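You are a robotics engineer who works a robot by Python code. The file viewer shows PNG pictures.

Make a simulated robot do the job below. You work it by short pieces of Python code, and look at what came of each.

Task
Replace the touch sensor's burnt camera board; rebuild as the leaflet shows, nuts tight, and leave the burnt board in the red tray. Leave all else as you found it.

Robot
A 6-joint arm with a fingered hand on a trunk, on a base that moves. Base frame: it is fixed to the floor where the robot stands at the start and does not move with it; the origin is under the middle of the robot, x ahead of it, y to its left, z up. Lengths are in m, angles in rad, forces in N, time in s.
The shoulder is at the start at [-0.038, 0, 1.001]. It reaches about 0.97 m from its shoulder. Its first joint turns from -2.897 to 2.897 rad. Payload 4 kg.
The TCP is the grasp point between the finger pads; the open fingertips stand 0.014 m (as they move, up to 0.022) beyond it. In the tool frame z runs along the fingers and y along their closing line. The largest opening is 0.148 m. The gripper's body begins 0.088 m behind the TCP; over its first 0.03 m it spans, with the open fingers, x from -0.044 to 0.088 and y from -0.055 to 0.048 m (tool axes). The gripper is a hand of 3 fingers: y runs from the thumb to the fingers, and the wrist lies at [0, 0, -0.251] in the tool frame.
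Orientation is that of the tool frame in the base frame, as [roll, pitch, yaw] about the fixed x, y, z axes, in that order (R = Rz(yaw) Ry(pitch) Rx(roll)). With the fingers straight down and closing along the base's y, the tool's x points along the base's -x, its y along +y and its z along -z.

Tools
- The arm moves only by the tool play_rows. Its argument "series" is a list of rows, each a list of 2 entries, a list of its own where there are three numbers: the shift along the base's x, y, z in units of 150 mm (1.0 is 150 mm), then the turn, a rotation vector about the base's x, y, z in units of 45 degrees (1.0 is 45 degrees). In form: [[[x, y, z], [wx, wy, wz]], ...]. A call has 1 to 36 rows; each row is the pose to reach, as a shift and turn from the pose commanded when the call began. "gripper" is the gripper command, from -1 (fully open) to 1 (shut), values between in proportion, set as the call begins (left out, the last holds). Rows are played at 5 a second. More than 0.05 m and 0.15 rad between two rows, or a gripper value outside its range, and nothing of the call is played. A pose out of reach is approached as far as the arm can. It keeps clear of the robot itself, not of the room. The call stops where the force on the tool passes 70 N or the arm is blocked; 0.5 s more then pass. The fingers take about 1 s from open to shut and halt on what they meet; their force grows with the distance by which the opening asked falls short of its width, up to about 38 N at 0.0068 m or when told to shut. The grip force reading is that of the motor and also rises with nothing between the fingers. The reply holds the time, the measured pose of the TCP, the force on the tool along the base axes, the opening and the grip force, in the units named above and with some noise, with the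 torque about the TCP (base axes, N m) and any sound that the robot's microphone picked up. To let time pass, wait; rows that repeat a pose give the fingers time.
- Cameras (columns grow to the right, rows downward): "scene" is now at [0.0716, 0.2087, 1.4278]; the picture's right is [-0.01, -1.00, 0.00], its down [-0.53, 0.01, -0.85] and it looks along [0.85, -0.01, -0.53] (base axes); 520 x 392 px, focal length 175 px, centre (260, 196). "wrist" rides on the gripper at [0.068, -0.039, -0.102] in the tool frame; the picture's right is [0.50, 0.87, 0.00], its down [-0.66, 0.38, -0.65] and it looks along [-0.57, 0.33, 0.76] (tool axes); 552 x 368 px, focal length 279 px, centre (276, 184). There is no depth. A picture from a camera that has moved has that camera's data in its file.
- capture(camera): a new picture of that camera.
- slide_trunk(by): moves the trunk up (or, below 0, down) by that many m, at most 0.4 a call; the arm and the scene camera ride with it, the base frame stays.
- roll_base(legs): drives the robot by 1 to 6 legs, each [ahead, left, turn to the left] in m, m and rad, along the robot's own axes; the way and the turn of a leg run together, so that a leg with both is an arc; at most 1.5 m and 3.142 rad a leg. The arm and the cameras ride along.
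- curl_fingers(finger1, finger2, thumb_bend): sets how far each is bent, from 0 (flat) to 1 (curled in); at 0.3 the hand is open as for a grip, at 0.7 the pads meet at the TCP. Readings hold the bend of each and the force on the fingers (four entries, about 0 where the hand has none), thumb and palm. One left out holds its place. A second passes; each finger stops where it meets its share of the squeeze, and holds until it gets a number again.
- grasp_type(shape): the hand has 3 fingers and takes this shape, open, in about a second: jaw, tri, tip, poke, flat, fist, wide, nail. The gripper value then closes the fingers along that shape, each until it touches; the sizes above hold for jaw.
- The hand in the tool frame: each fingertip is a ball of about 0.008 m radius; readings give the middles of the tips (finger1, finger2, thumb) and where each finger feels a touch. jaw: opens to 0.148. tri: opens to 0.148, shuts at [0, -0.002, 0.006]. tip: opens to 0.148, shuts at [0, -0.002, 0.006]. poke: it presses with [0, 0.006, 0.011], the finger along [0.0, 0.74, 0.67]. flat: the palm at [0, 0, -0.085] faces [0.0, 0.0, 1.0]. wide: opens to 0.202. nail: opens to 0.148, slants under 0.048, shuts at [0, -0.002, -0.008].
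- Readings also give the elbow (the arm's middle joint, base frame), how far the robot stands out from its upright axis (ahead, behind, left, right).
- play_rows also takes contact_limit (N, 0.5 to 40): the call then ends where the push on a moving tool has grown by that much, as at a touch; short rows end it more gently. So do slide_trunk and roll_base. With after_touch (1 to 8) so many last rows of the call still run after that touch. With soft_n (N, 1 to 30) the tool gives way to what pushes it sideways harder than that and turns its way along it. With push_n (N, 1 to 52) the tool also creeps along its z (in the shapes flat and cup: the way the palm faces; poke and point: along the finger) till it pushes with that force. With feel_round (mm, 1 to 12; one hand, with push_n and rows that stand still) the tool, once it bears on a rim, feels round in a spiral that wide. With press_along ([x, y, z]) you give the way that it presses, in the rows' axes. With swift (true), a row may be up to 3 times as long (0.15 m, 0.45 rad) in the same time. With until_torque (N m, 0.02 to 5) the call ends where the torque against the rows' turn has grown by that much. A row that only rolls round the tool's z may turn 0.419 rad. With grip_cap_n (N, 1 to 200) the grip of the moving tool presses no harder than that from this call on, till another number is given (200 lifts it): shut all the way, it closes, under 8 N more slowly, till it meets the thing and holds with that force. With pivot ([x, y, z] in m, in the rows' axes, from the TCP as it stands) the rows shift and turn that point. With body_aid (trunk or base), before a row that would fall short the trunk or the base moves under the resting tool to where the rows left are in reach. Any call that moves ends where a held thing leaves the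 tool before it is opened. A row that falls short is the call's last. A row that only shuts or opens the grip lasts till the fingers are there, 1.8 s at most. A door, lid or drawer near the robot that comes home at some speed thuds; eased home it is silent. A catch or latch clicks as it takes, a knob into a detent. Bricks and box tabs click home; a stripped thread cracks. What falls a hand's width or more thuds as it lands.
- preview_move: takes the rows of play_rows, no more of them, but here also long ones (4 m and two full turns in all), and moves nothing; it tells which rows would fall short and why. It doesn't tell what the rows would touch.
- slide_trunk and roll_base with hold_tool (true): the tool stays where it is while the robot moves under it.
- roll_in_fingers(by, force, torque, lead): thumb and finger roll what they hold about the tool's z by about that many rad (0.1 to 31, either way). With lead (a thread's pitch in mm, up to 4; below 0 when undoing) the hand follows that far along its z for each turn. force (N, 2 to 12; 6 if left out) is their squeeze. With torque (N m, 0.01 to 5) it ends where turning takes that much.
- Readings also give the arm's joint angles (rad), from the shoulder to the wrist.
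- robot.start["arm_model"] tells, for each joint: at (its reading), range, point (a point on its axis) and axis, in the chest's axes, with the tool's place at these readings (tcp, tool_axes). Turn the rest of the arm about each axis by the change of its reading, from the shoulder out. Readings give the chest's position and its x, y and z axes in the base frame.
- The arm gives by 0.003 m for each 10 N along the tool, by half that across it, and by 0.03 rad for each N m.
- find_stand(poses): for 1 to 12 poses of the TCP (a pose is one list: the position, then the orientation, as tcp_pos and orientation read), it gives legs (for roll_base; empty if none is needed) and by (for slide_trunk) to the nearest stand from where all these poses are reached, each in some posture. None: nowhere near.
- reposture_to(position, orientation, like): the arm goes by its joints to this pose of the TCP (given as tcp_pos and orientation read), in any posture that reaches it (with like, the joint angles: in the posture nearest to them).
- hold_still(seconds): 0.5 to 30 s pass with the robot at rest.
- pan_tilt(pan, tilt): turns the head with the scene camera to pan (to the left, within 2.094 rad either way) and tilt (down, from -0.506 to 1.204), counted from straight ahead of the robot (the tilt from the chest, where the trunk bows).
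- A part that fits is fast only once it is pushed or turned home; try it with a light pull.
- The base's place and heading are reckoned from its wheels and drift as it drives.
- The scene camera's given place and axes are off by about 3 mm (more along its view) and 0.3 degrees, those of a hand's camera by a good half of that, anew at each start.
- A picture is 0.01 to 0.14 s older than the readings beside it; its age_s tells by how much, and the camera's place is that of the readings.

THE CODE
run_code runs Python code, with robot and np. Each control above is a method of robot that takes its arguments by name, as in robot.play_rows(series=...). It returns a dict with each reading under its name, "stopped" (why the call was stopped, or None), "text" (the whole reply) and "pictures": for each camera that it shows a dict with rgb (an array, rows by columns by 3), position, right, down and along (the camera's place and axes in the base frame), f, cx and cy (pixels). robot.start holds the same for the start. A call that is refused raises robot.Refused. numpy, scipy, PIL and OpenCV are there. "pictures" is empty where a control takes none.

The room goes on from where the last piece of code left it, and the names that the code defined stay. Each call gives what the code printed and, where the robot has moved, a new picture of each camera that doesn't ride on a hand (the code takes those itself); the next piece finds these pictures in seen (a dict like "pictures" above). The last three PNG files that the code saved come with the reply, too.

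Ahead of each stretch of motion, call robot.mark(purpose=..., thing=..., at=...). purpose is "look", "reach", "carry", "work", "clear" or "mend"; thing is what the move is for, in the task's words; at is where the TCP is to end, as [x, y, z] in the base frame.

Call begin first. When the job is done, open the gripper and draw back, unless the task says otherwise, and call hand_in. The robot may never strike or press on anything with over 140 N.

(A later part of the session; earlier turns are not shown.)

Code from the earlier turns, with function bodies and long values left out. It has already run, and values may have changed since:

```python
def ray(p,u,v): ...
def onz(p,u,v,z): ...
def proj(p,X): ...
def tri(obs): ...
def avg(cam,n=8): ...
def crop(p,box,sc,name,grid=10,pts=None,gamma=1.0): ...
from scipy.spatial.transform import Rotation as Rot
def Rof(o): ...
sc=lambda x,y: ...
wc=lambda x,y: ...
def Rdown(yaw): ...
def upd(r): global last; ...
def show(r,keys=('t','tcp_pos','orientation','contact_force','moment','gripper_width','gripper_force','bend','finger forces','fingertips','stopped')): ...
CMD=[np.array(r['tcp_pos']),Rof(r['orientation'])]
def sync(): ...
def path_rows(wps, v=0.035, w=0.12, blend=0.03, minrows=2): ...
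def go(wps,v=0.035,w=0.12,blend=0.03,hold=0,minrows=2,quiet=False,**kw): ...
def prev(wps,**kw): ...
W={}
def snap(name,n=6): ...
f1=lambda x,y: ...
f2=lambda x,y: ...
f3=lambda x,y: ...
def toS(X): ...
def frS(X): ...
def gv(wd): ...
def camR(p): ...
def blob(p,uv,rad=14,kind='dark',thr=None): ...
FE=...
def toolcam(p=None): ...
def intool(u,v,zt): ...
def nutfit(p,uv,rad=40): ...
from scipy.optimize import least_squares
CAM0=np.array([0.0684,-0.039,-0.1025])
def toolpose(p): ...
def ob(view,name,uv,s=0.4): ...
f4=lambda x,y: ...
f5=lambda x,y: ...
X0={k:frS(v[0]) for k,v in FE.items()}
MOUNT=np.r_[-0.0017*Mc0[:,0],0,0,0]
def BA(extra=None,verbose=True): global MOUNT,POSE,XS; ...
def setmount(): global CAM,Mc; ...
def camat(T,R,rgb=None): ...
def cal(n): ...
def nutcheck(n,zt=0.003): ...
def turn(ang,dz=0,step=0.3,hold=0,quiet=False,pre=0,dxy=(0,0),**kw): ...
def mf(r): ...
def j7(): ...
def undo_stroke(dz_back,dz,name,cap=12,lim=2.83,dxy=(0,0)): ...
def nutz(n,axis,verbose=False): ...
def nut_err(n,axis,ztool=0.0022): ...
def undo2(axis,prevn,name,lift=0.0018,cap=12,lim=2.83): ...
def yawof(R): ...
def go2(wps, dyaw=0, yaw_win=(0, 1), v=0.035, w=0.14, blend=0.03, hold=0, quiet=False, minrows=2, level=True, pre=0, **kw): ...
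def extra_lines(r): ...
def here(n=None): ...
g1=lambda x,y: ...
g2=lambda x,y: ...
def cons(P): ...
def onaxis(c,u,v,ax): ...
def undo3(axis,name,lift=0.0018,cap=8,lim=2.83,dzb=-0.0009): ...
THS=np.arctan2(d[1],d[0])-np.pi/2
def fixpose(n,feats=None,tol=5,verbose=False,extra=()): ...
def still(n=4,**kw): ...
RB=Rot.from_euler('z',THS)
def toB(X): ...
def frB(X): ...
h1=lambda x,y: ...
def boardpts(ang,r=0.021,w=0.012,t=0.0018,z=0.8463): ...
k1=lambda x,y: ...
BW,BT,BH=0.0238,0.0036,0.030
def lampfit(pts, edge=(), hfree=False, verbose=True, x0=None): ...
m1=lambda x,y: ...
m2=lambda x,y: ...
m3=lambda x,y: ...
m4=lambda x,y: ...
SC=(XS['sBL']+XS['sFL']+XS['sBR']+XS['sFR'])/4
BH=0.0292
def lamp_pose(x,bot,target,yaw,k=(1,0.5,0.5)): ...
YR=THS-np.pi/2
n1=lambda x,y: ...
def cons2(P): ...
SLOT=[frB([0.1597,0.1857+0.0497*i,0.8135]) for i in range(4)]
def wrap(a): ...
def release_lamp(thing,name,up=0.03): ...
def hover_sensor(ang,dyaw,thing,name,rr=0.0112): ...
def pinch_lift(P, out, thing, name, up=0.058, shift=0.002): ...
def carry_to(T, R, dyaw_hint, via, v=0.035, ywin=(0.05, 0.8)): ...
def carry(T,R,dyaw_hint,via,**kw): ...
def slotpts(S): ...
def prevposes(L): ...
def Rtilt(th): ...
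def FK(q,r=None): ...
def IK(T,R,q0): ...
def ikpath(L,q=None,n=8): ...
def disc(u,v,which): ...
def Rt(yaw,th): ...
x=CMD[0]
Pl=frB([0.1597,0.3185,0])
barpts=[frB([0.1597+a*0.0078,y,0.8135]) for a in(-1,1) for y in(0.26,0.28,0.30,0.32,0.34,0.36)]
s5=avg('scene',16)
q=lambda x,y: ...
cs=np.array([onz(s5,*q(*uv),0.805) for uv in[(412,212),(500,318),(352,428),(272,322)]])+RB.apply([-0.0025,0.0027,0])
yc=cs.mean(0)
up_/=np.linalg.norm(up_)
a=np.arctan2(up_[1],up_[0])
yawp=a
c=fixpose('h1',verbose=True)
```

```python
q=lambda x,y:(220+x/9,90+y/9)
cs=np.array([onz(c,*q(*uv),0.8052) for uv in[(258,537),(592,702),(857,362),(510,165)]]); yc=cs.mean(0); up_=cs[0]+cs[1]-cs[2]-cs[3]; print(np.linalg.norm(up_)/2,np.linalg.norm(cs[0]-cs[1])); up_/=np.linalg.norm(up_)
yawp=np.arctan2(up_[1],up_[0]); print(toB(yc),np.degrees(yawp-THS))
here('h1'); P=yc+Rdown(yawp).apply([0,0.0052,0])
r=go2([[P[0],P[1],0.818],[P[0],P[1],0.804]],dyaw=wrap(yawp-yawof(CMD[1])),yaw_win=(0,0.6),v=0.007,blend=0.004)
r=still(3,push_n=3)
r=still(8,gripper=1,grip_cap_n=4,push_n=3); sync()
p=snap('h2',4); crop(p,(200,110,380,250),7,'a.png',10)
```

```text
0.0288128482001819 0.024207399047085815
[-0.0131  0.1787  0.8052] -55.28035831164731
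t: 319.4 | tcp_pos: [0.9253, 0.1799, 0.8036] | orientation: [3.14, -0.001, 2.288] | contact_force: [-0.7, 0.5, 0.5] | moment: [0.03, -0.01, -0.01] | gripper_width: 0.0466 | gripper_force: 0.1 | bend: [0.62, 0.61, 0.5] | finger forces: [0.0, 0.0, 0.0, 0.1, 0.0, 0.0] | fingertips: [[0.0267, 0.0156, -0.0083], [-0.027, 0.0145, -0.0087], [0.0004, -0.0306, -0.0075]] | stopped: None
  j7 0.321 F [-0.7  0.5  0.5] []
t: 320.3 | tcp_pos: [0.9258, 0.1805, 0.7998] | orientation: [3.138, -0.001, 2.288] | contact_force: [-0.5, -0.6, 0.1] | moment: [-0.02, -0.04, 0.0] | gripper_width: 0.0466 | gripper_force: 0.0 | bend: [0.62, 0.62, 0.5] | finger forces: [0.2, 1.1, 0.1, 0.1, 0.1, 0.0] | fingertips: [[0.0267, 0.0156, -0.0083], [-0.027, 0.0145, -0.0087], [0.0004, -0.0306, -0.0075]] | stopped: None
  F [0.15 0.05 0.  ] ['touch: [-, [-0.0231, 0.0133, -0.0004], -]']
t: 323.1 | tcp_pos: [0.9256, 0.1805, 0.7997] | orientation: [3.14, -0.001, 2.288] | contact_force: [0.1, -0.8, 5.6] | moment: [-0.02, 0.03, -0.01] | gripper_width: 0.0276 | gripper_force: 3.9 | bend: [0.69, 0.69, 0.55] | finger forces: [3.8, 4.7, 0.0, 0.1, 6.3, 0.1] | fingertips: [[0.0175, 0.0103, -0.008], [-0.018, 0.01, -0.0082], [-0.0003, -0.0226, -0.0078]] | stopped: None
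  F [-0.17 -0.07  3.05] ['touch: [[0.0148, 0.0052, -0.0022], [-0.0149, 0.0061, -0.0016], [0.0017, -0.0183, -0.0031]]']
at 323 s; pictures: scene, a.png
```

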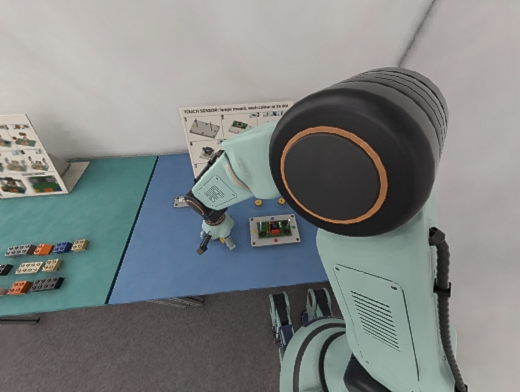

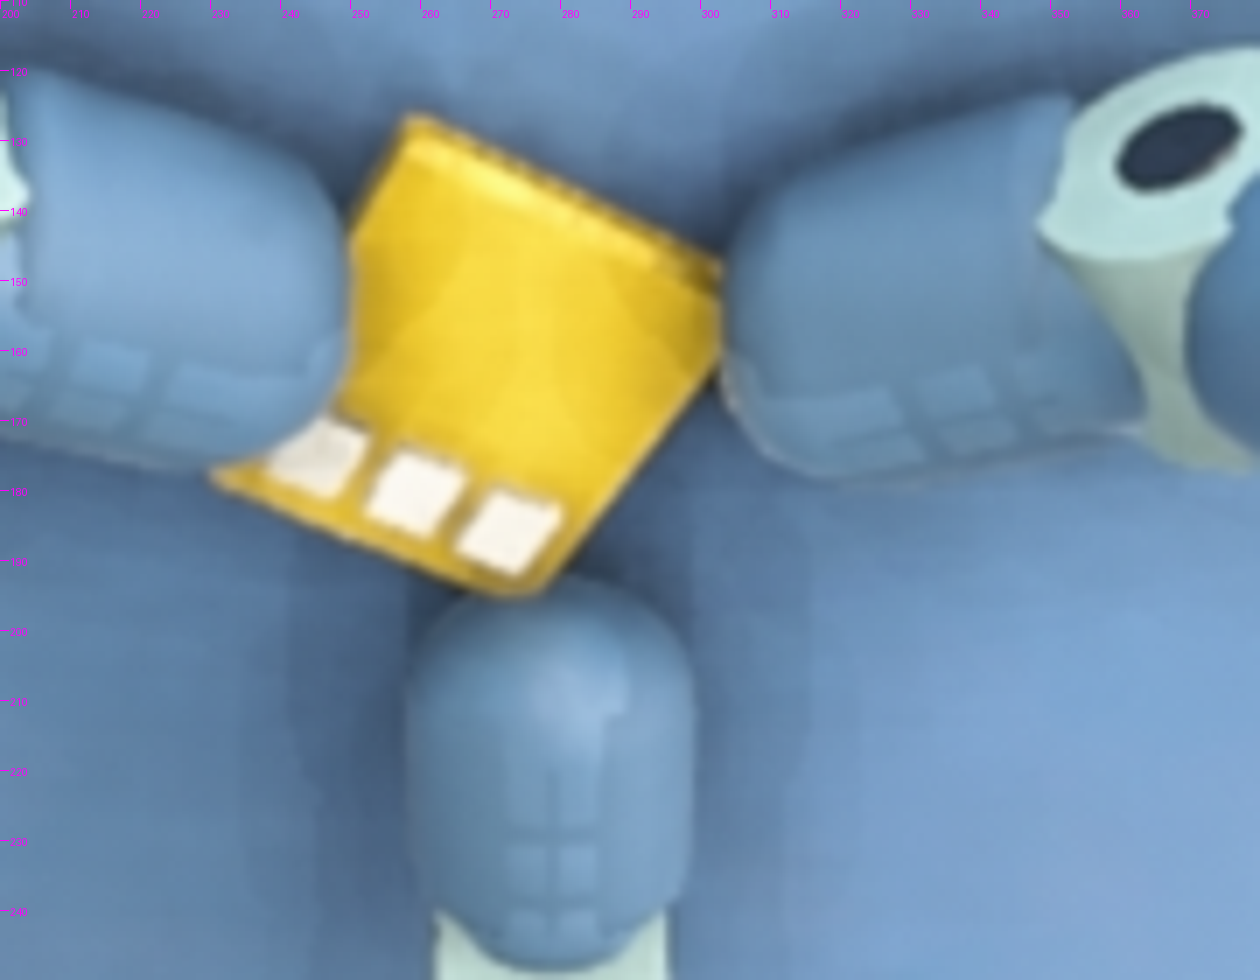

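```python
CMD[0],CMD[1]=toolpose(W['h2'])
robot.mark(purpose='mend',thing='yellow lamp board',at=list(frB([0.166,0.322,0.812])))
x=CMD[0]
r=go2([x+[0,0,0.008],frB([0.06,0.30,0.809]),frB([0.095,0.322,0.820]),frB([0.166,0.322,0.820])],dyaw=wrap(YR-yawof(CMD[1])),yaw_win=(0.04,0.65),v=lambda s,L:np.minimum(np.minimum(0.024,0.005+0.5*s),0.008+0.4*(L-s)),blend=0.012)
p=snap('h3',3); c=fixpose('h3',feats=['rS1','rS2'],verbose=True)
crop(c,(0,0,552,368),2.5,'a.png',20,pts=barpts+slotpts(SLOT[2])+slotpts(SLOT[1]))
```

```text
t: 326.4 | tcp_pos: [1.0828, 0.3403, 0.8191] | orientation: [3.139, -0.004, 1.684] | contact_force: [-0.2, -0.5, 0.1] | moment: [-0.01, 0.02, 0.0] | gripper_width: 0.027 | gripper_force: 4.1 | bend: [0.69, 0.69, 0.55] | finger forces: [2.6, 2.9, 0.1, 0.0, 3.3, 0.0] | fingertips: [[0.017, 0.0097, -0.0078], [-0.0184, 0.0094, -0.0081], [-0.0003, -0.0226, -0.0078]] | stopped: None
  j7 0.775 F [-0.2 -0.5  0.1] ['touch: [[0.0154, 0.0052, -0.0011], [-0.0158, 0.0053, -0.0012], [0.0009, -0.0182, -0.0006]]']
  fix h3 ['rS2'] [-0.3386 -0.1292  0.0394 -0.076   0.0278 -0.5368] 0.4 [1.0821 0.3396 0.8196] [ 3.139  -0.0039  1.6848]
at 326 s; pictures: scene, a.png
```

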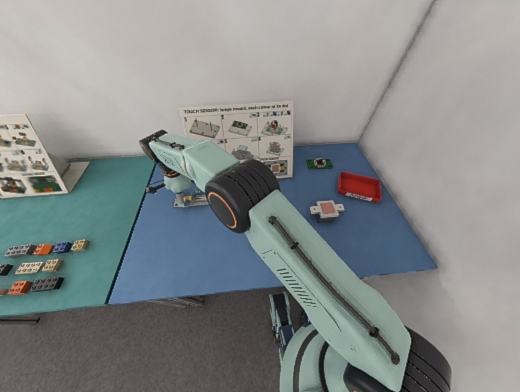

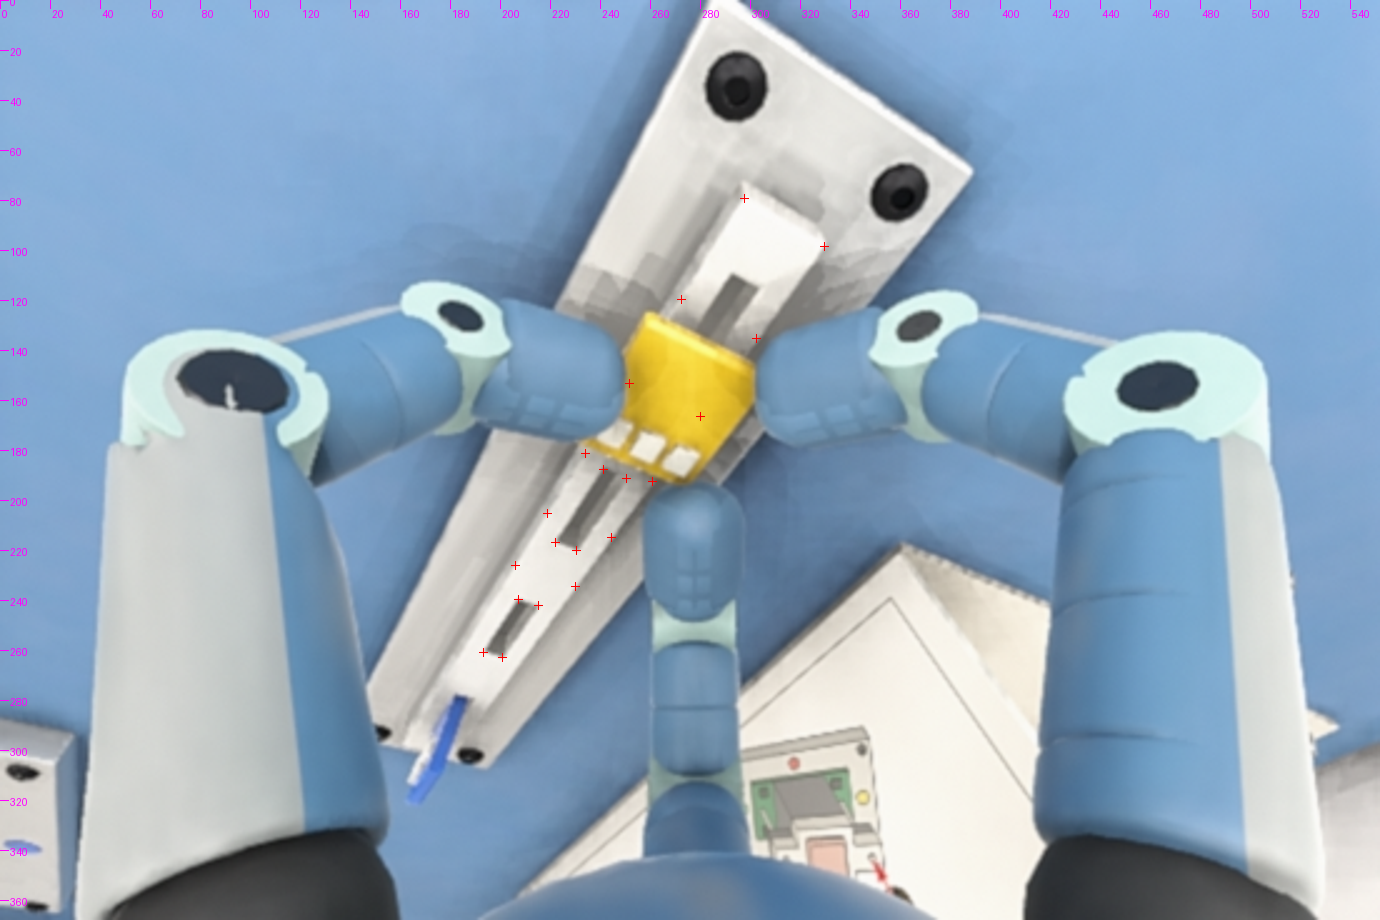

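```python
r=go2([CMD[0]+[0,0,-0.011]],v=0.002,contact_limit=1.8,level=False)
here()
r=go2([CMD[0]+[0,0,0.028]],v=0.012,pre=3,gripper=gv(0.044),level=False)
p=snap('h4',10); c=fixpose('h4',feats=['rS1','rS2'],verbose=True)
crop(c,(0,0,552,368),2,'b.png',20); crop(c,(215,70,335,190),9,'a.png',5)
```

```text
t: 327.8 | tcp_pos: [1.0831, 0.34, 0.8151] | orientation: [3.139, -0.004, 1.684] | contact_force: [-1.2, 0.4, 0.3] | moment: [0.02, 0.0, 0.01] | gripper_width: 0.0272 | gripper_force: 4.0 | bend: [0.69, 0.69, 0.55] | finger forces: [3.2, 3.1, 0.0, 0.0, 3.8, 0.0] | fingertips: [[0.017, 0.0097, -0.0078], [-0.0184, 0.0094, -0.0081], [-0.0003, -0.0226, -0.0078]] | stopped: stopped in row 4: the force on the tool changed by as much as was asked; the commanded pose now lies on the row's line, as far along as the tool got
  j7 0.777 F [-1.2  0.4  0.3] ['touch: [[0.0146, 0.005, -0.0008], [-0.0146, 0.0051, -0.0014], [0.0005, -0.0174, -0.0014]]', "stopped in row 4: the force on the tool changed by as much as was asked; the commanded pose now lies on the row's line, as far along as the tool got"]
t: 330.2 | tcp_pos: [1.0817, 0.3399, 0.8436] | orientation: [3.139, -0.004, 1.684] | contact_force: [0.1, 0.7, 0.1] | moment: [0.02, -0.03, 0.01] | gripper_width: 0.043 | gripper_force: 0.1 | bend: [0.62, 0.62, 0.51] | finger forces: [0.0, 0.1, 0.0, 0.1, 0.0, 0.0] | fingertips: [[0.0257, 0.0145, -0.0081], [-0.0257, 0.014, -0.008], [0.0001, -0.0302, -0.0087]] | stopped: None
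  j7 0.773 F [0.1 0.7 0.1] []
  fix h4 ['rS1', 'rS2'] [ 0.127  -0.0832  0.2316 -0.376  -0.1033  0.1724] 0.3 [1.0821 0.3389 0.8429] [ 3.1381 -0.004   1.6853]
at 330 s; pictures: scene, b.png, a.png
```

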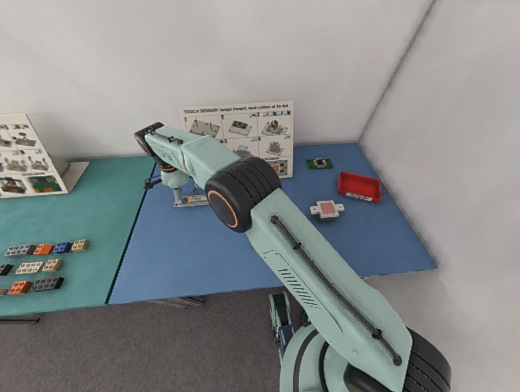

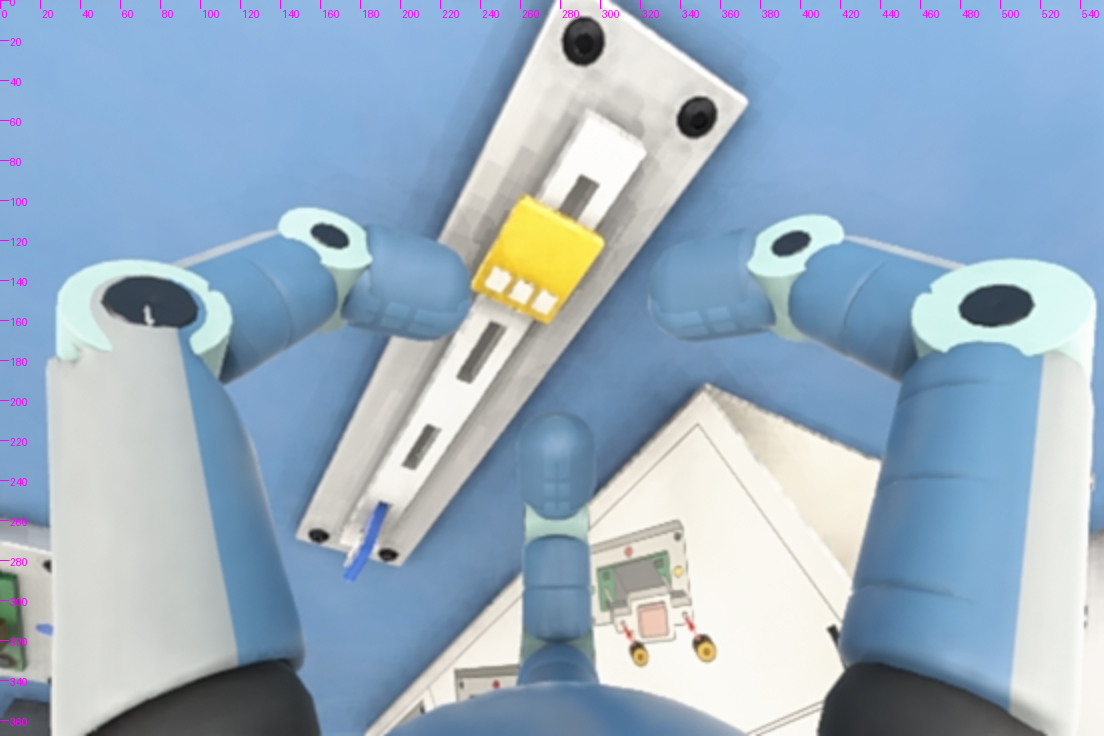

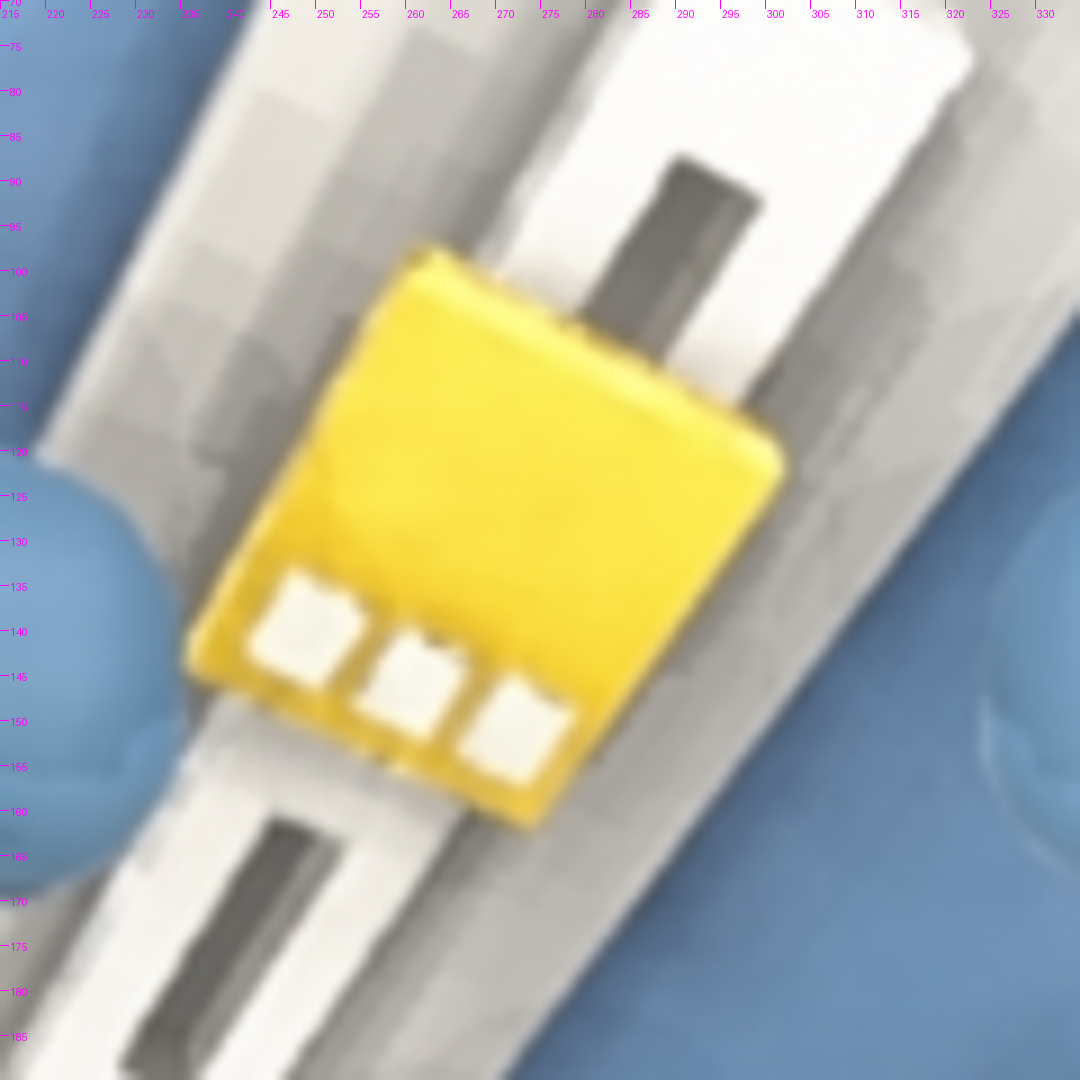

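```python
q=lambda x,y:(215+x/9,70+y/9)
for n,(u3,u4) in dict(h3=((294.5,34.5),(359.5,77)),h4=((291.5,21),(348.5,58.5))).items():
    ob(n,'rS3',blob(W[n],u3,rad=22)[0],.4); ob(n,'rS4',blob(W[n],u4,rad=20)[0],.4)
X0['rS3']=frB([0.1438,0.372,0.8063]); X0['rS4']=frB([0.1757,0.372,0.8063])
ob('h4','rS1',blob(W['h4'],(159,267.5),rad=9)[0],.4); ob('h4','rS2',blob(W['h4'],(194,277),rad=8)[0],.5)
for n in('e4','f3','g9'):
    for k in('rS1','rS2'): ob(n,k,blob(W[n],proj(cal(n),XS[k]),rad=18)[0],.35)
for n in('g4','g5','h1'):
    for k in('rS1','sBL'): ob(n,k,blob(W[n],proj(cal(n),XS[k]),rad=24 if n!='h1' else 10)[0],.4)
for k in('sBR','sFL','sBL','green','red','blue'): ob('f1',k,blob(W['f1'],proj(cal('f1'),XS[k]),rad=22 if k in('green','red') else 15,kind=FE[k][1])[0],.35)
def cons3(P): return np.r_[cons2(P),[(P[k][2]-P['rS1'][2])/0.0002 for k in('rS3','rS4')]]
BA(cons3,verbose=False); setmount(); FE['rS3']=(None,'dark'); FE['rS4']=(None,'dark'); KN={k:XS[k] for k in FE if k in XS}; print(MOUNT*1000)
print((XS['sBL']+XS['sFL']+XS['sBR']+XS['sFR'])/4,SC)
for k in ['rS1','rS2','rS3','rS4','rB1','rL1a','rL1d','green','nutR','nutL']: print(k,toB(XS[k]))
c=cal('h4'); zr=XS['rB1'][2]
print('slot ends',[toB(onz(c,*q(*uv),zr)) for uv in[(678,150),(767,202),(275,812),(347,843)]])
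cs=np.array([onz(c,*q(*uv),zr+BT) for uv in[(183,668),(533,835),(790,472),(422,272)]]); yc=cs.mean(0); up_=cs[0]+cs[1]-cs[2]-cs[3]; print(np.linalg.norm(up_)/2,np.linalg.norm(cs[0]-cs[1])); up_/=np.linalg.norm(up_)
print(toB(yc),np.degrees(np.arctan2(up_[1],up_[0])-THS))
```

```text
[-0.6007 -1.912  -0.8871 -1.3114  0.4223 -1.4605]
[0.9549 0.     0.8126] [0.9548 0.     0.    ]
rS1 [0.1439 0.1493 0.8066]
rS2 [0.1759 0.1493 0.8066]
rS3 [0.1436 0.3714 0.8066]
rS4 [0.1756 0.3715 0.8066]
rB1 [0.1519 0.1604 0.8138]
rL1a [0.1571 0.1726 0.8139]
rL1d [0.1625 0.1991 0.8138]
green [ 0.0001 -0.0721  0.8125]
nutR [ 0.0001 -0.0481  0.8844]
nutL [-0.0001  0.0478  0.8846]
slot ends [array([0.1568, 0.3484, 0.8138]), array([0.1626, 0.3484, 0.8138]), array([0.1572, 0.2984, 0.8138]), array([0.1623, 0.2985, 0.8138])]
0.02938539363896602 0.024517603006913018
[0.1592 0.3222 0.8174] -90.74545679228927
at 330 s; pictures: none, as the robot has not moved
```

```python
SLOT=[frB([0.1597,0.1857+0.0499*i,0.8138]) for i in range(4)]
TILT=np.radians(57)
yawp=np.arctan2(up_[1],up_[0])-np.pi/2
Rp=Rt(yawp,TILT); PINCH=np.array([0,0.0112,0.0068])
PP=yc+up_*(BH/2-0.0065)-[0,0,BT/2]; Tp=PP-Rp.apply(PINCH); print(toB(PP),toB(Tp),Rp.apply([0,0,1]))
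here('h4')
robot.mark(purpose='mend',thing='yellow lamp board',at=list(Tp))
r=upd(robot.curl_fingers(finger1=0.59,finger2=0.59,thumb_bend=0.58)); show(r)
x=CMD[0]
rows=carry_to(Tp+[0,0,0.022],Rp,-1.57,[x+[0,0,0.04],Tp+[0,0,0.062]],ywin=(0.1,0.8)); print(len(rows)); print(robot.preview_move(series=rows)['text'])
# clearance of the hand's box to the blue board along the way
def handpts():
    L=[(x_,y_,z_) for x_ in(-.044,0,.044) for y_ in(-.048,0,.048) for z_ in(-.088,-.11,-.136,-.2)]
    for a in(30,150,270):
        e=np.array([np.cos(np.radians(a)),np.sin(np.radians(a))])
        for rr,zz in((0.028,0.006),(0.042,-0.011),(0.058,-0.041)): L.append((*(e*rr),zz))
    L.append(tuple(CAM0)); return np.array(L)
HP=handpts()
for rw in rows[::2]:
    T=CMD[0]+np.array(rw[0])*0.15; R=Rot.from_rotvec(np.array(rw[1])*np.pi/4)*CMD[1]; Pw=toB(T+R.apply(HP))
    print(toB(T),'min z %.3f'%Pw[:,2].min(),'max x %.3f'%Pw[:,0].max(),'blue %.3f'%np.linalg.norm(Pw-[0.158,0.195,0.835],axis=1).min())
```

```text
[0.1591 0.3141 0.8156] [0.1591 0.3145 0.8287] [-0.0853  0.8343 -0.5446]
t: 331.5 | tcp_pos: [1.0817, 0.3399, 0.8433] | orientation: [3.139, -0.004, 1.684] | contact_force: [-0.3, -0.6, -0.3] | moment: [0.0, -0.02, 0.02] | gripper_width: 0.0241 | gripper_force: 0.0 | bend: [0.64, 0.64, 0.57] | finger forces: [0.0, 0.0, 0.0, 0.1, 0.0, 0.0] | fingertips: [[0.0225, 0.0124, -0.0047], [-0.0225, 0.0128, -0.0051], [-0.0002, -0.0199, -0.0088]] | stopped: None
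18
every row is in reach
fingertips at the last pose, as now bent (base frame): [[1.1, 0.323, 0.844], [1.056, 0.318, 0.843], [1.077, 0.334, 0.873]]
[0.1654 0.3223 0.8531] min z 0.847 max x 0.217 blue 0.099
[0.1654 0.3223 0.8624] min z 0.854 max x 0.252 blue 0.095
[0.1653 0.3221 0.8715] min z 0.862 max x 0.278 blue 0.094
[0.164  0.3205 0.8797] min z 0.868 max x 0.290 blue 0.091
[0.1621 0.3182 0.8844] min z 0.872 max x 0.287 blue 0.088
[0.1602 0.3159 0.8835] min z 0.870 max x 0.269 blue 0.085
[0.1592 0.3146 0.8777] min z 0.863 max x 0.238 blue 0.069
[0.1591 0.3145 0.8671] min z 0.852 max x 0.227 blue 0.044
[0.1591 0.3145 0.8507] min z 0.836 max x 0.227 blue 0.031
at 331 s; pictures: scene
```

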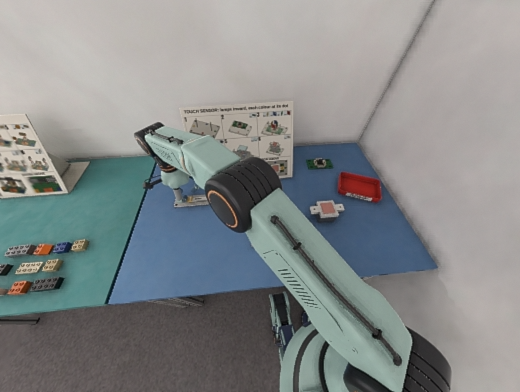

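```python
x=CMD[0]
r=go([(np.r_[x[:2],0.872],Rdown(yawp+0.15)),(Tp+[0,0,0.045],Rt(yawp,0.55)),(Tp+[0,0,0.024],Rp)],v=0.02,w=0.125,blend=0.04,hold=2)
print(r['joint angles'])
p=snap('h5',10); c=fixpose('h5',feats=['rS3','rS4'],verbose=True)
crop(c,(0,0,552,368),2.5,'a.png',20,pts=list(cs)+[POSE['h5'][0]+POSE['h5'][1].apply(t) for t in p['tips']])
s=avg('scene',4); crop(s,(150,130,300,240),6,'b.png')
```

```text
t: 336.4 | tcp_pos: [1.0778, 0.3312, 0.8517] | orientation: [-2.142, -0.002, 0.097] | contact_force: [0.0, -0.1, 0.9] | moment: [-0.02, 0.01, -0.02] | gripper_width: 0.0373 | gripper_force: 0.0 | bend: [0.59, 0.59, 0.57] | finger forces: [0.0, 0.1, 0.0, 0.0, 0.0, 0.0] | fingertips: [[0.025, 0.0141, 0.0055], [-0.0244, 0.0149, 0.0059], [0.0003, -0.0311, 0.0052]] | stopped: None
[-0.433, 0.658, 0.0, 1.585, 1.4, 0.806, 0.901]
  fix h5 ['rS3', 'rS4'] [ 0.0801  0.4638  0.4178  0.3693 -0.0238  0.001 ] 0.5 [1.0764 0.3316 0.852 ] [-2.1423 -0.0029  0.0975]
at 336 s; pictures: scene, a.png, b.png
```

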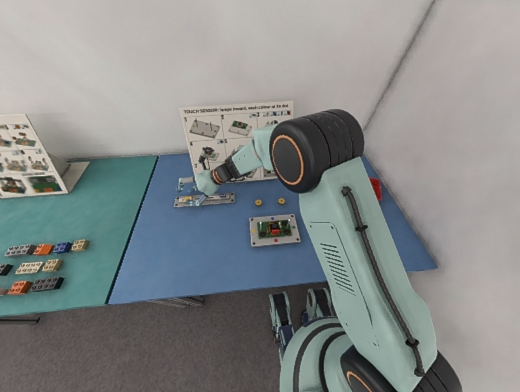

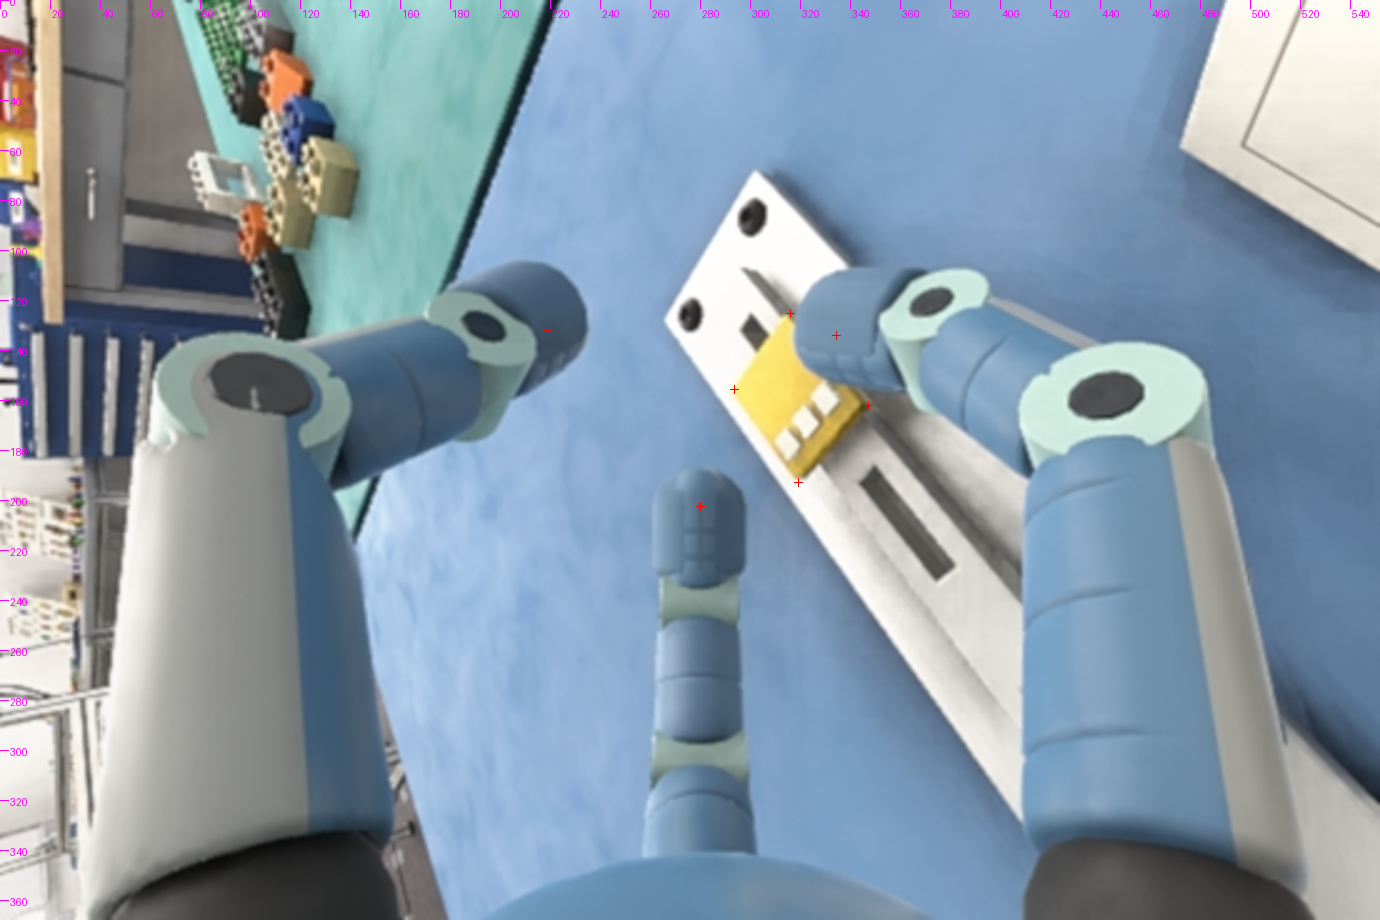

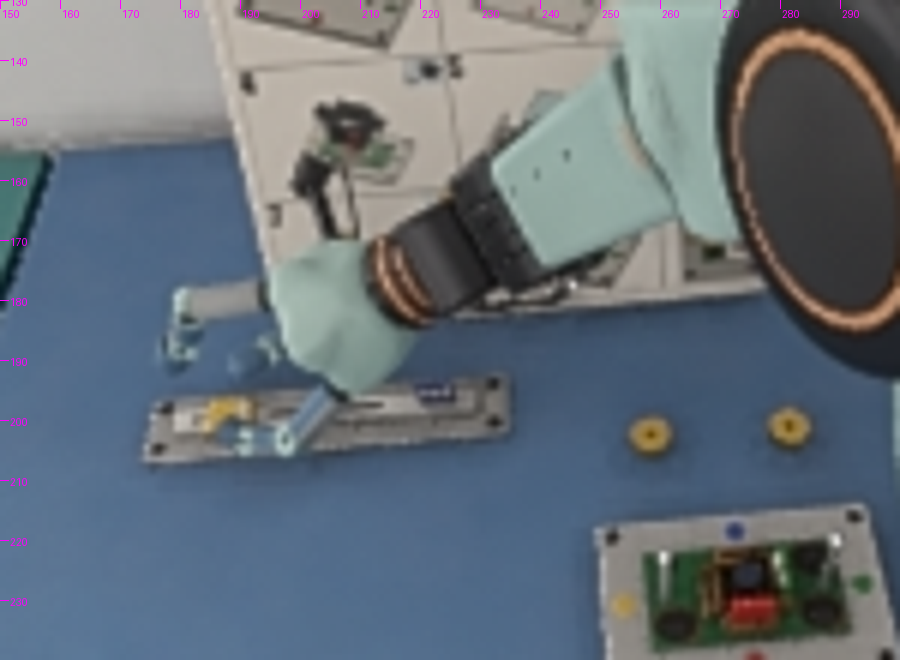

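```python
crop(c,(280,110,360,205),11,'b.png',5,pts=list(cs))
here('h5')
r=upd(robot.curl_fingers(finger1=0.605,finger2=0.605)); show(r)
r=go([(Tp+[0,0,0.014],Rp),(Tp+[0,0,0.0005],Rp)],v=0.004,blend=0.004,contact_limit=3,hold=1)
p=snap('h6',10); c=fixpose('h6',feats=['rS3','rS4'],verbose=True)
T,R=POSE['h6']; print('tips',[toB(T+R.apply(t)) for t in p['tips'][:2]],'pinch',toB(T+R.apply(PINCH)),toB(PP))
crop(c,(245,105,355,225),9,'a.png',5,pts=list(cs)+[T+R.apply(t) for t in p['tips']])
```

```text
t: 337.3 | tcp_pos: [1.0776, 0.3314, 0.8519] | orientation: [-2.142, -0.002, 0.097] | contact_force: [-1.2, -0.2, -0.2] | moment: [-0.01, 0.02, 0.01] | gripper_width: 0.0361 | gripper_force: 0.2 | bend: [0.6, 0.6, 0.57] | finger forces: [0.0, 0.0, 0.0, 0.0, 0.0, 0.1] | fingertips: [[0.0232, 0.0128, 0.0059], [-0.0233, 0.0137, 0.0061], [0.0003, -0.0311, 0.0052]] | stopped: None
t: 339.1 | tcp_pos: [1.0779, 0.3307, 0.8301] | orientation: [-2.15, 0.008, 0.108] | contact_force: [0.3, 0.2, -0.1] | moment: [-0.01, -0.04, -0.02] | gripper_width: 0.0361 | gripper_force: 0.1 | bend: [0.6, 0.6, 0.57] | finger forces: [0.0, 0.0, 0.0, 0.1, 0.0, 0.1] | fingertips: [[0.0232, 0.0128, 0.0059], [-0.0233, 0.0137, 0.0061], [0.0003, -0.0311, 0.0052]] | stopped: None
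  fix h6 ['rS3', 'rS4'] [ 0.0686  0.2578  0.1477  0.1313 -0.0333 -0.0551] 0.2 [1.0772 0.3307 0.8305] [-2.1508  0.0059  0.108 ]
tips [array([0.1826, 0.3123, 0.8164]), array([0.1361, 0.3123, 0.8158])] pinch [0.1594 0.314  0.8174] [0.1591 0.3141 0.8156]
at 339 s; pictures: scene, b.png, a.png
```

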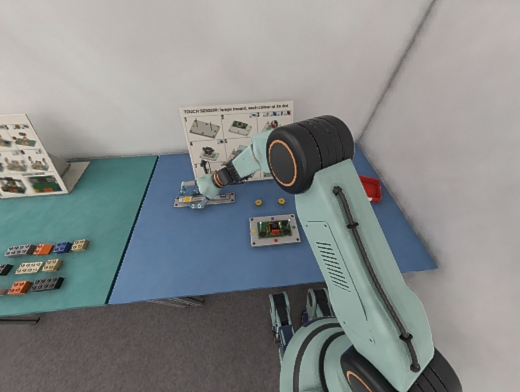

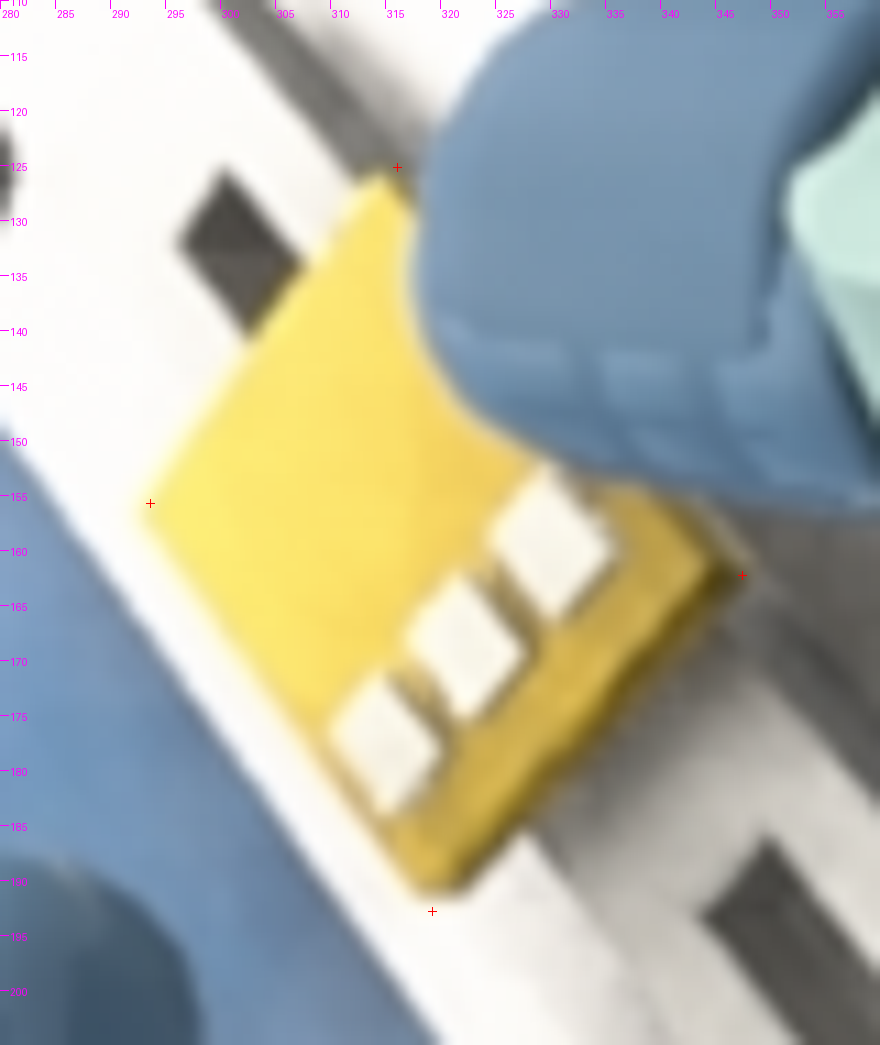

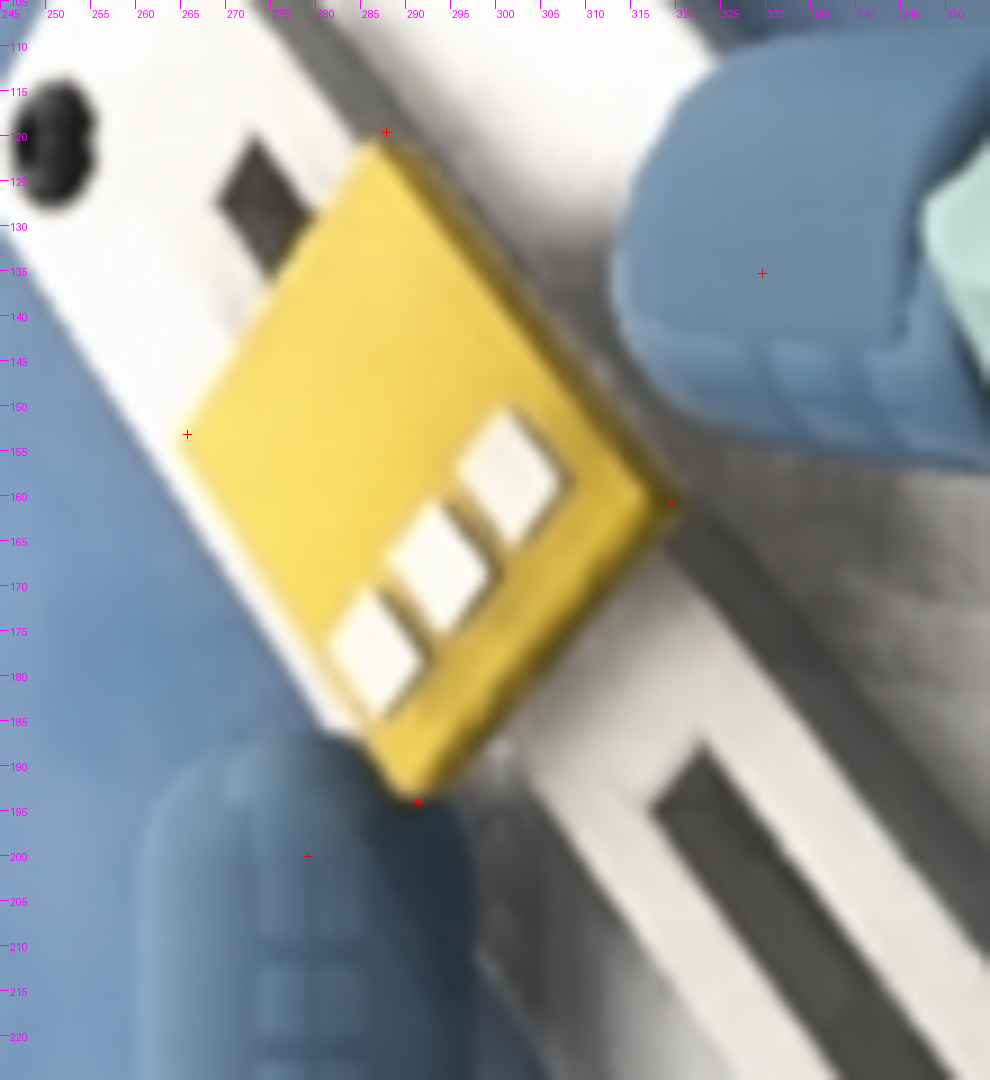

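```python
def lampfit(pts,edge=(),hfree=False,verbose=True,x0=None,sig=(0.002,0.002,0.001,0.15,0.04,0.04)):
    tc=toolcam()
    def P(x,sx,sy,top): return x[:3]+Rot.from_rotvec(x[3:6]).apply([sx*BW/2,sy*BT/2,0 if top else x[6]])
    x0=np.array([-0.001,0.0105,0.0008,0,0,0,BH]) if x0 is None else np.array(x0,float)
    def res(x):
        o=[(proj(tc,P(x,*k))-np.array(uv))/0.5 for k,uv in pts.items()]
        for (ka,kb),uv in edge:
            a,b=proj(tc,P(x,*ka)),proj(tc,P(x,*kb)); d=(b-a)/np.linalg.norm(b-a); e=np.array(uv)-a; o.append([(d[0]*e[1]-d[1]*e[0])/0.4])
        o.append((x[:6]-x0[:6])/np.array(sig)); o.append([(x[6]-BH)/(0.005 if hfree else 0.0001)])
        return np.concatenate(o)
    s=least_squares(res,x0,x_scale=[.001]*3+[.02]*3+[.001]); x=s.x
    bot=P(x,0,0,0); ax=Rot.from_rotvec(x[3:6]).apply([0,0,1]); nn=Rot.from_rotvec(x[3:6]).apply([0,1,0])
    if verbose: print('top',x[:3]*1000,'rot deg',np.degrees(x[3:6]),'h',round(x[6],4),'bottom',bot*1000,'res',np.abs(s.fun).max().round(1))
    return x,bot
def tipoff(x,tips):
    Rr=Rot.from_rotvec(x[3:6]); return [(Rr.inv().apply(np.array(t)-x[:3])*1000).round(1) for t in tips]
q=lambda x,y:(245+x/9,105+y/9)
T,R=POSE['h6']; top0=R.inv().apply(yc+up_*BH/2-[0,0,BT/2]-T); print(top0)
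pts={(1,-1,0):q(373,135),(-1,-1,0):q(178,442),(1,-1,1):q(654,500),(1,1,1):q(690,507),(-1,-1,1):q(405,803)}
x,b=lampfit(pts,x0=np.r_[top0,np.pi/2-TILT,0,0,BH],sig=(0.001,0.002,0.002,0.015,0.02,0.02))
print(tipoff(x,[[0.02,0.0115,0.0065],[-0.02,0.0115,0.0065]]+list(p['tips'][:2])))
```

```text
[-0.0003  0.0161  0.0024]
top [-0.377  15.1924  1.8004] rot deg [32.5021 -0.3774 -0.1572] h 0.0292 bottom [-0.5812 -0.4938 26.4209] res 0.9
[array([20.4, -0.6,  5.8]), array([-19.6,  -0.6,   6.1]), array([23.6,  0.2,  4.6]), array([-22.9,   1. ,   4.6])]
at 339 s; pictures: none, as the robot has not moved
```

```python
r=go([(CMD[0]+[0,0,-0.0009],None)],minrows=1,quiet=True,grip_cap_n=6)
r=upd(robot.curl_fingers(finger1=0.655,finger2=0.655)); show(r)
r=go([(CMD[0]+[0,0,0.0008],None)],minrows=3,hold=1); print(extra_lines(r))
p=snap('h7',8); crop(p,(245,105,355,225),9,'a.png',5)
```

```text
t: 340.9 | tcp_pos: [1.0757, 0.3302, 0.8285] | orientation: [-2.152, 0.008, 0.108] | contact_force: [-0.6, 0.0, 0.6] | moment: [-0.01, -0.03, 0.0] | gripper_width: 0.0319 | gripper_force: 0.9 | bend: [0.62, 0.62, 0.57] | finger forces: [0.8, 0.8, 0.0, 0.1, 0.0, 0.0] | fingertips: [[0.0193, 0.0105, 0.0066], [-0.0187, 0.0115, 0.0059], [0.0003, -0.0311, 0.0052]] | stopped: None
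t: 341.8 | tcp_pos: [1.0779, 0.33, 0.831] | orientation: [-2.152, 0.008, 0.108] | contact_force: [-0.2, 0.0, 0.7] | moment: [-0.01, -0.02, 0.0] | gripper_width: 0.0318 | gripper_force: 2.0 | bend: [0.62, 0.62, 0.57] | finger forces: [1.6, 1.6, 0.0, 0.0, 0.1, 0.1] | fingertips: [[0.0187, 0.0113, 0.0074], [-0.0182, 0.01, 0.0083], [0.0003, -0.0311, 0.0052]] | stopped: None
['touch: [[0.0117, 0.0111, 0.008], [-0.0118, 0.0095, 0.0069], -]']
at 342 s; pictures: scene, a.png
```

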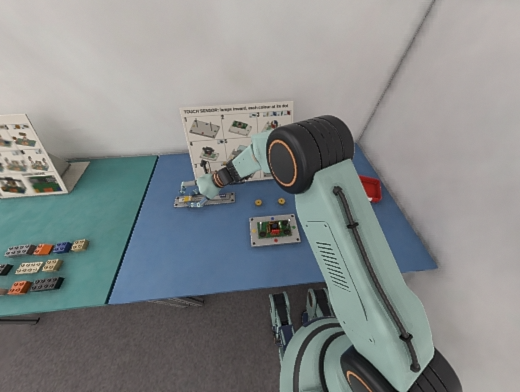

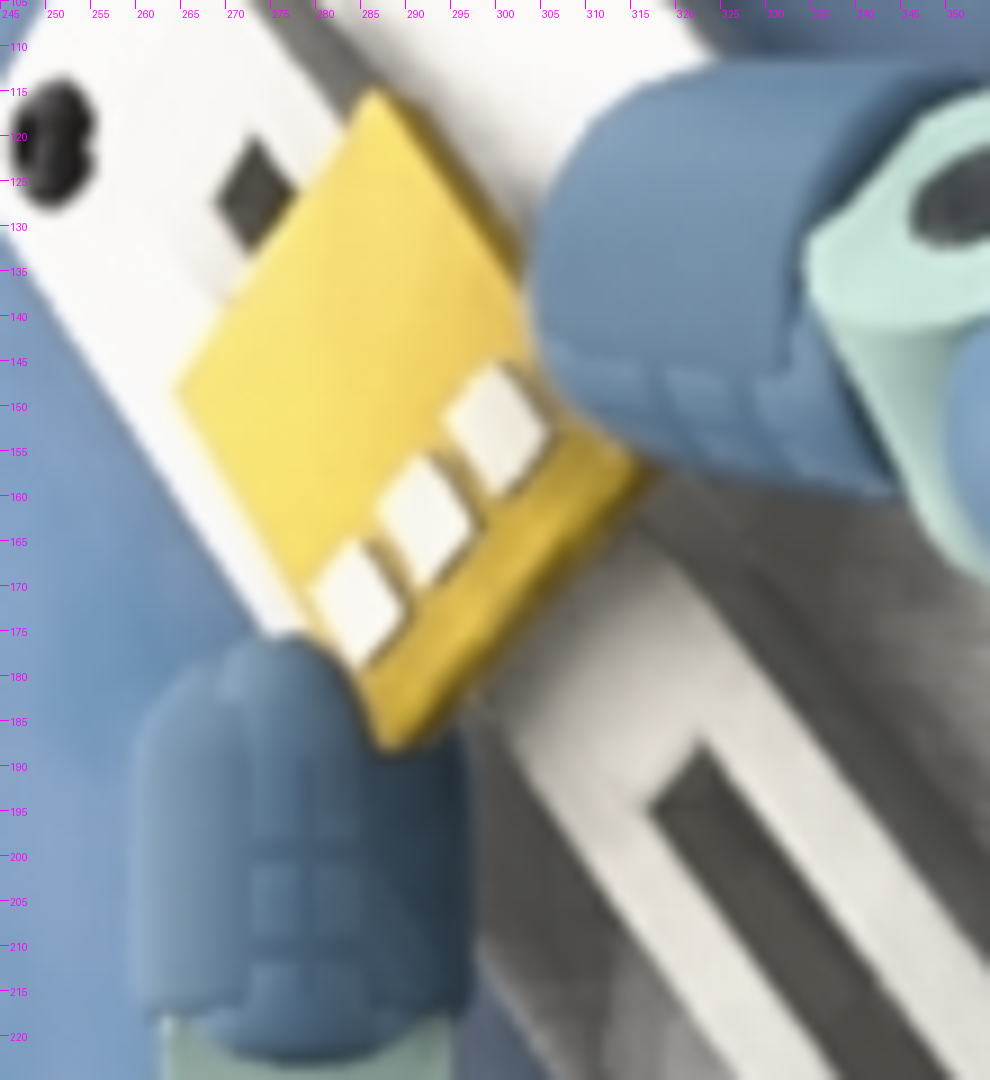

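```python
pts={(1,-1,0):q(374,83),(-1,-1,0):q(169,392),(1,-1,1):q(642,460),(-1,-1,1):q(385,757)}
xb,bot=lampfit(pts,x0=np.r_[0,0.0135,0.003,np.pi/2-TILT,0,0,BH],sig=(0.0005,0.003,0.003,0.04,0.02,0.02))
print(tipoff(xb,list(p['tips'][:2])+[[0.0185,0.0106,0.0075]]))
r=upd(robot.hold_still(seconds=0.5)); show(r); print(extra_lines(r))
```

```text
top [ 0.6755 13.6482  3.5117] rot deg [31.9034  0.8315  0.9307] h 0.0292 bottom [ 1.2066 -1.7876 28.3117] res 1.4
[array([17.9, -0.1,  4.9]), array([-19. ,  -0.3,   5.6]), array([17.7, -0.7,  5.3])]
t: 342.3 | tcp_pos: [1.0779, 0.33, 0.831] | orientation: [-2.152, 0.008, 0.108] | contact_force: [0.4, 0.0, 0.4] | moment: [0.01, -0.01, -0.01] | gripper_width: 0.0318 | gripper_force: 1.7 | bend: [0.62, 0.62, 0.57] | finger forces: [1.7, 1.7, 0.0, 0.1, 0.1, 0.0] | fingertips: [[0.0187, 0.0113, 0.0074], [-0.0182, 0.01, 0.0083], [0.0003, -0.0311, 0.0052]] | stopped: None
['touch: [[0.0122, 0.011, 0.0083], [-0.0116, 0.01, 0.0087], -]']
at 342 s; pictures: scene
```

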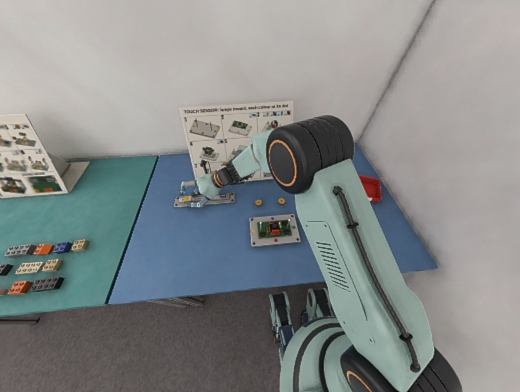

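```python
here()
r=go([(CMD[0]+[0,0,0.03],None)],v=0.008,hold=1); print(extra_lines(r))
p=snap('h8',8); crop(p,(245,105,355,225),9,'a.png',5)
```

```text
t: 343.6 | tcp_pos: [1.078, 0.33, 0.8603] | orientation: [-2.152, 0.008, 0.108] | contact_force: [0.3, -0.1, 0.3] | moment: [0.01, -0.02, 0.03] | gripper_width: 0.0318 | gripper_force: 1.6 | bend: [0.62, 0.62, 0.57] | finger forces: [1.8, 1.7, 0.0, 0.0, 0.0, 0.1] | fingertips: [[0.0187, 0.0113, 0.0074], [-0.0182, 0.01, 0.0083], [0.0003, -0.0311, 0.0052]] | stopped: None
['touch: [[0.0114, 0.0112, 0.008], [-0.0116, 0.0096, 0.008], -]']
at 344 s; pictures: scene, a.png
```

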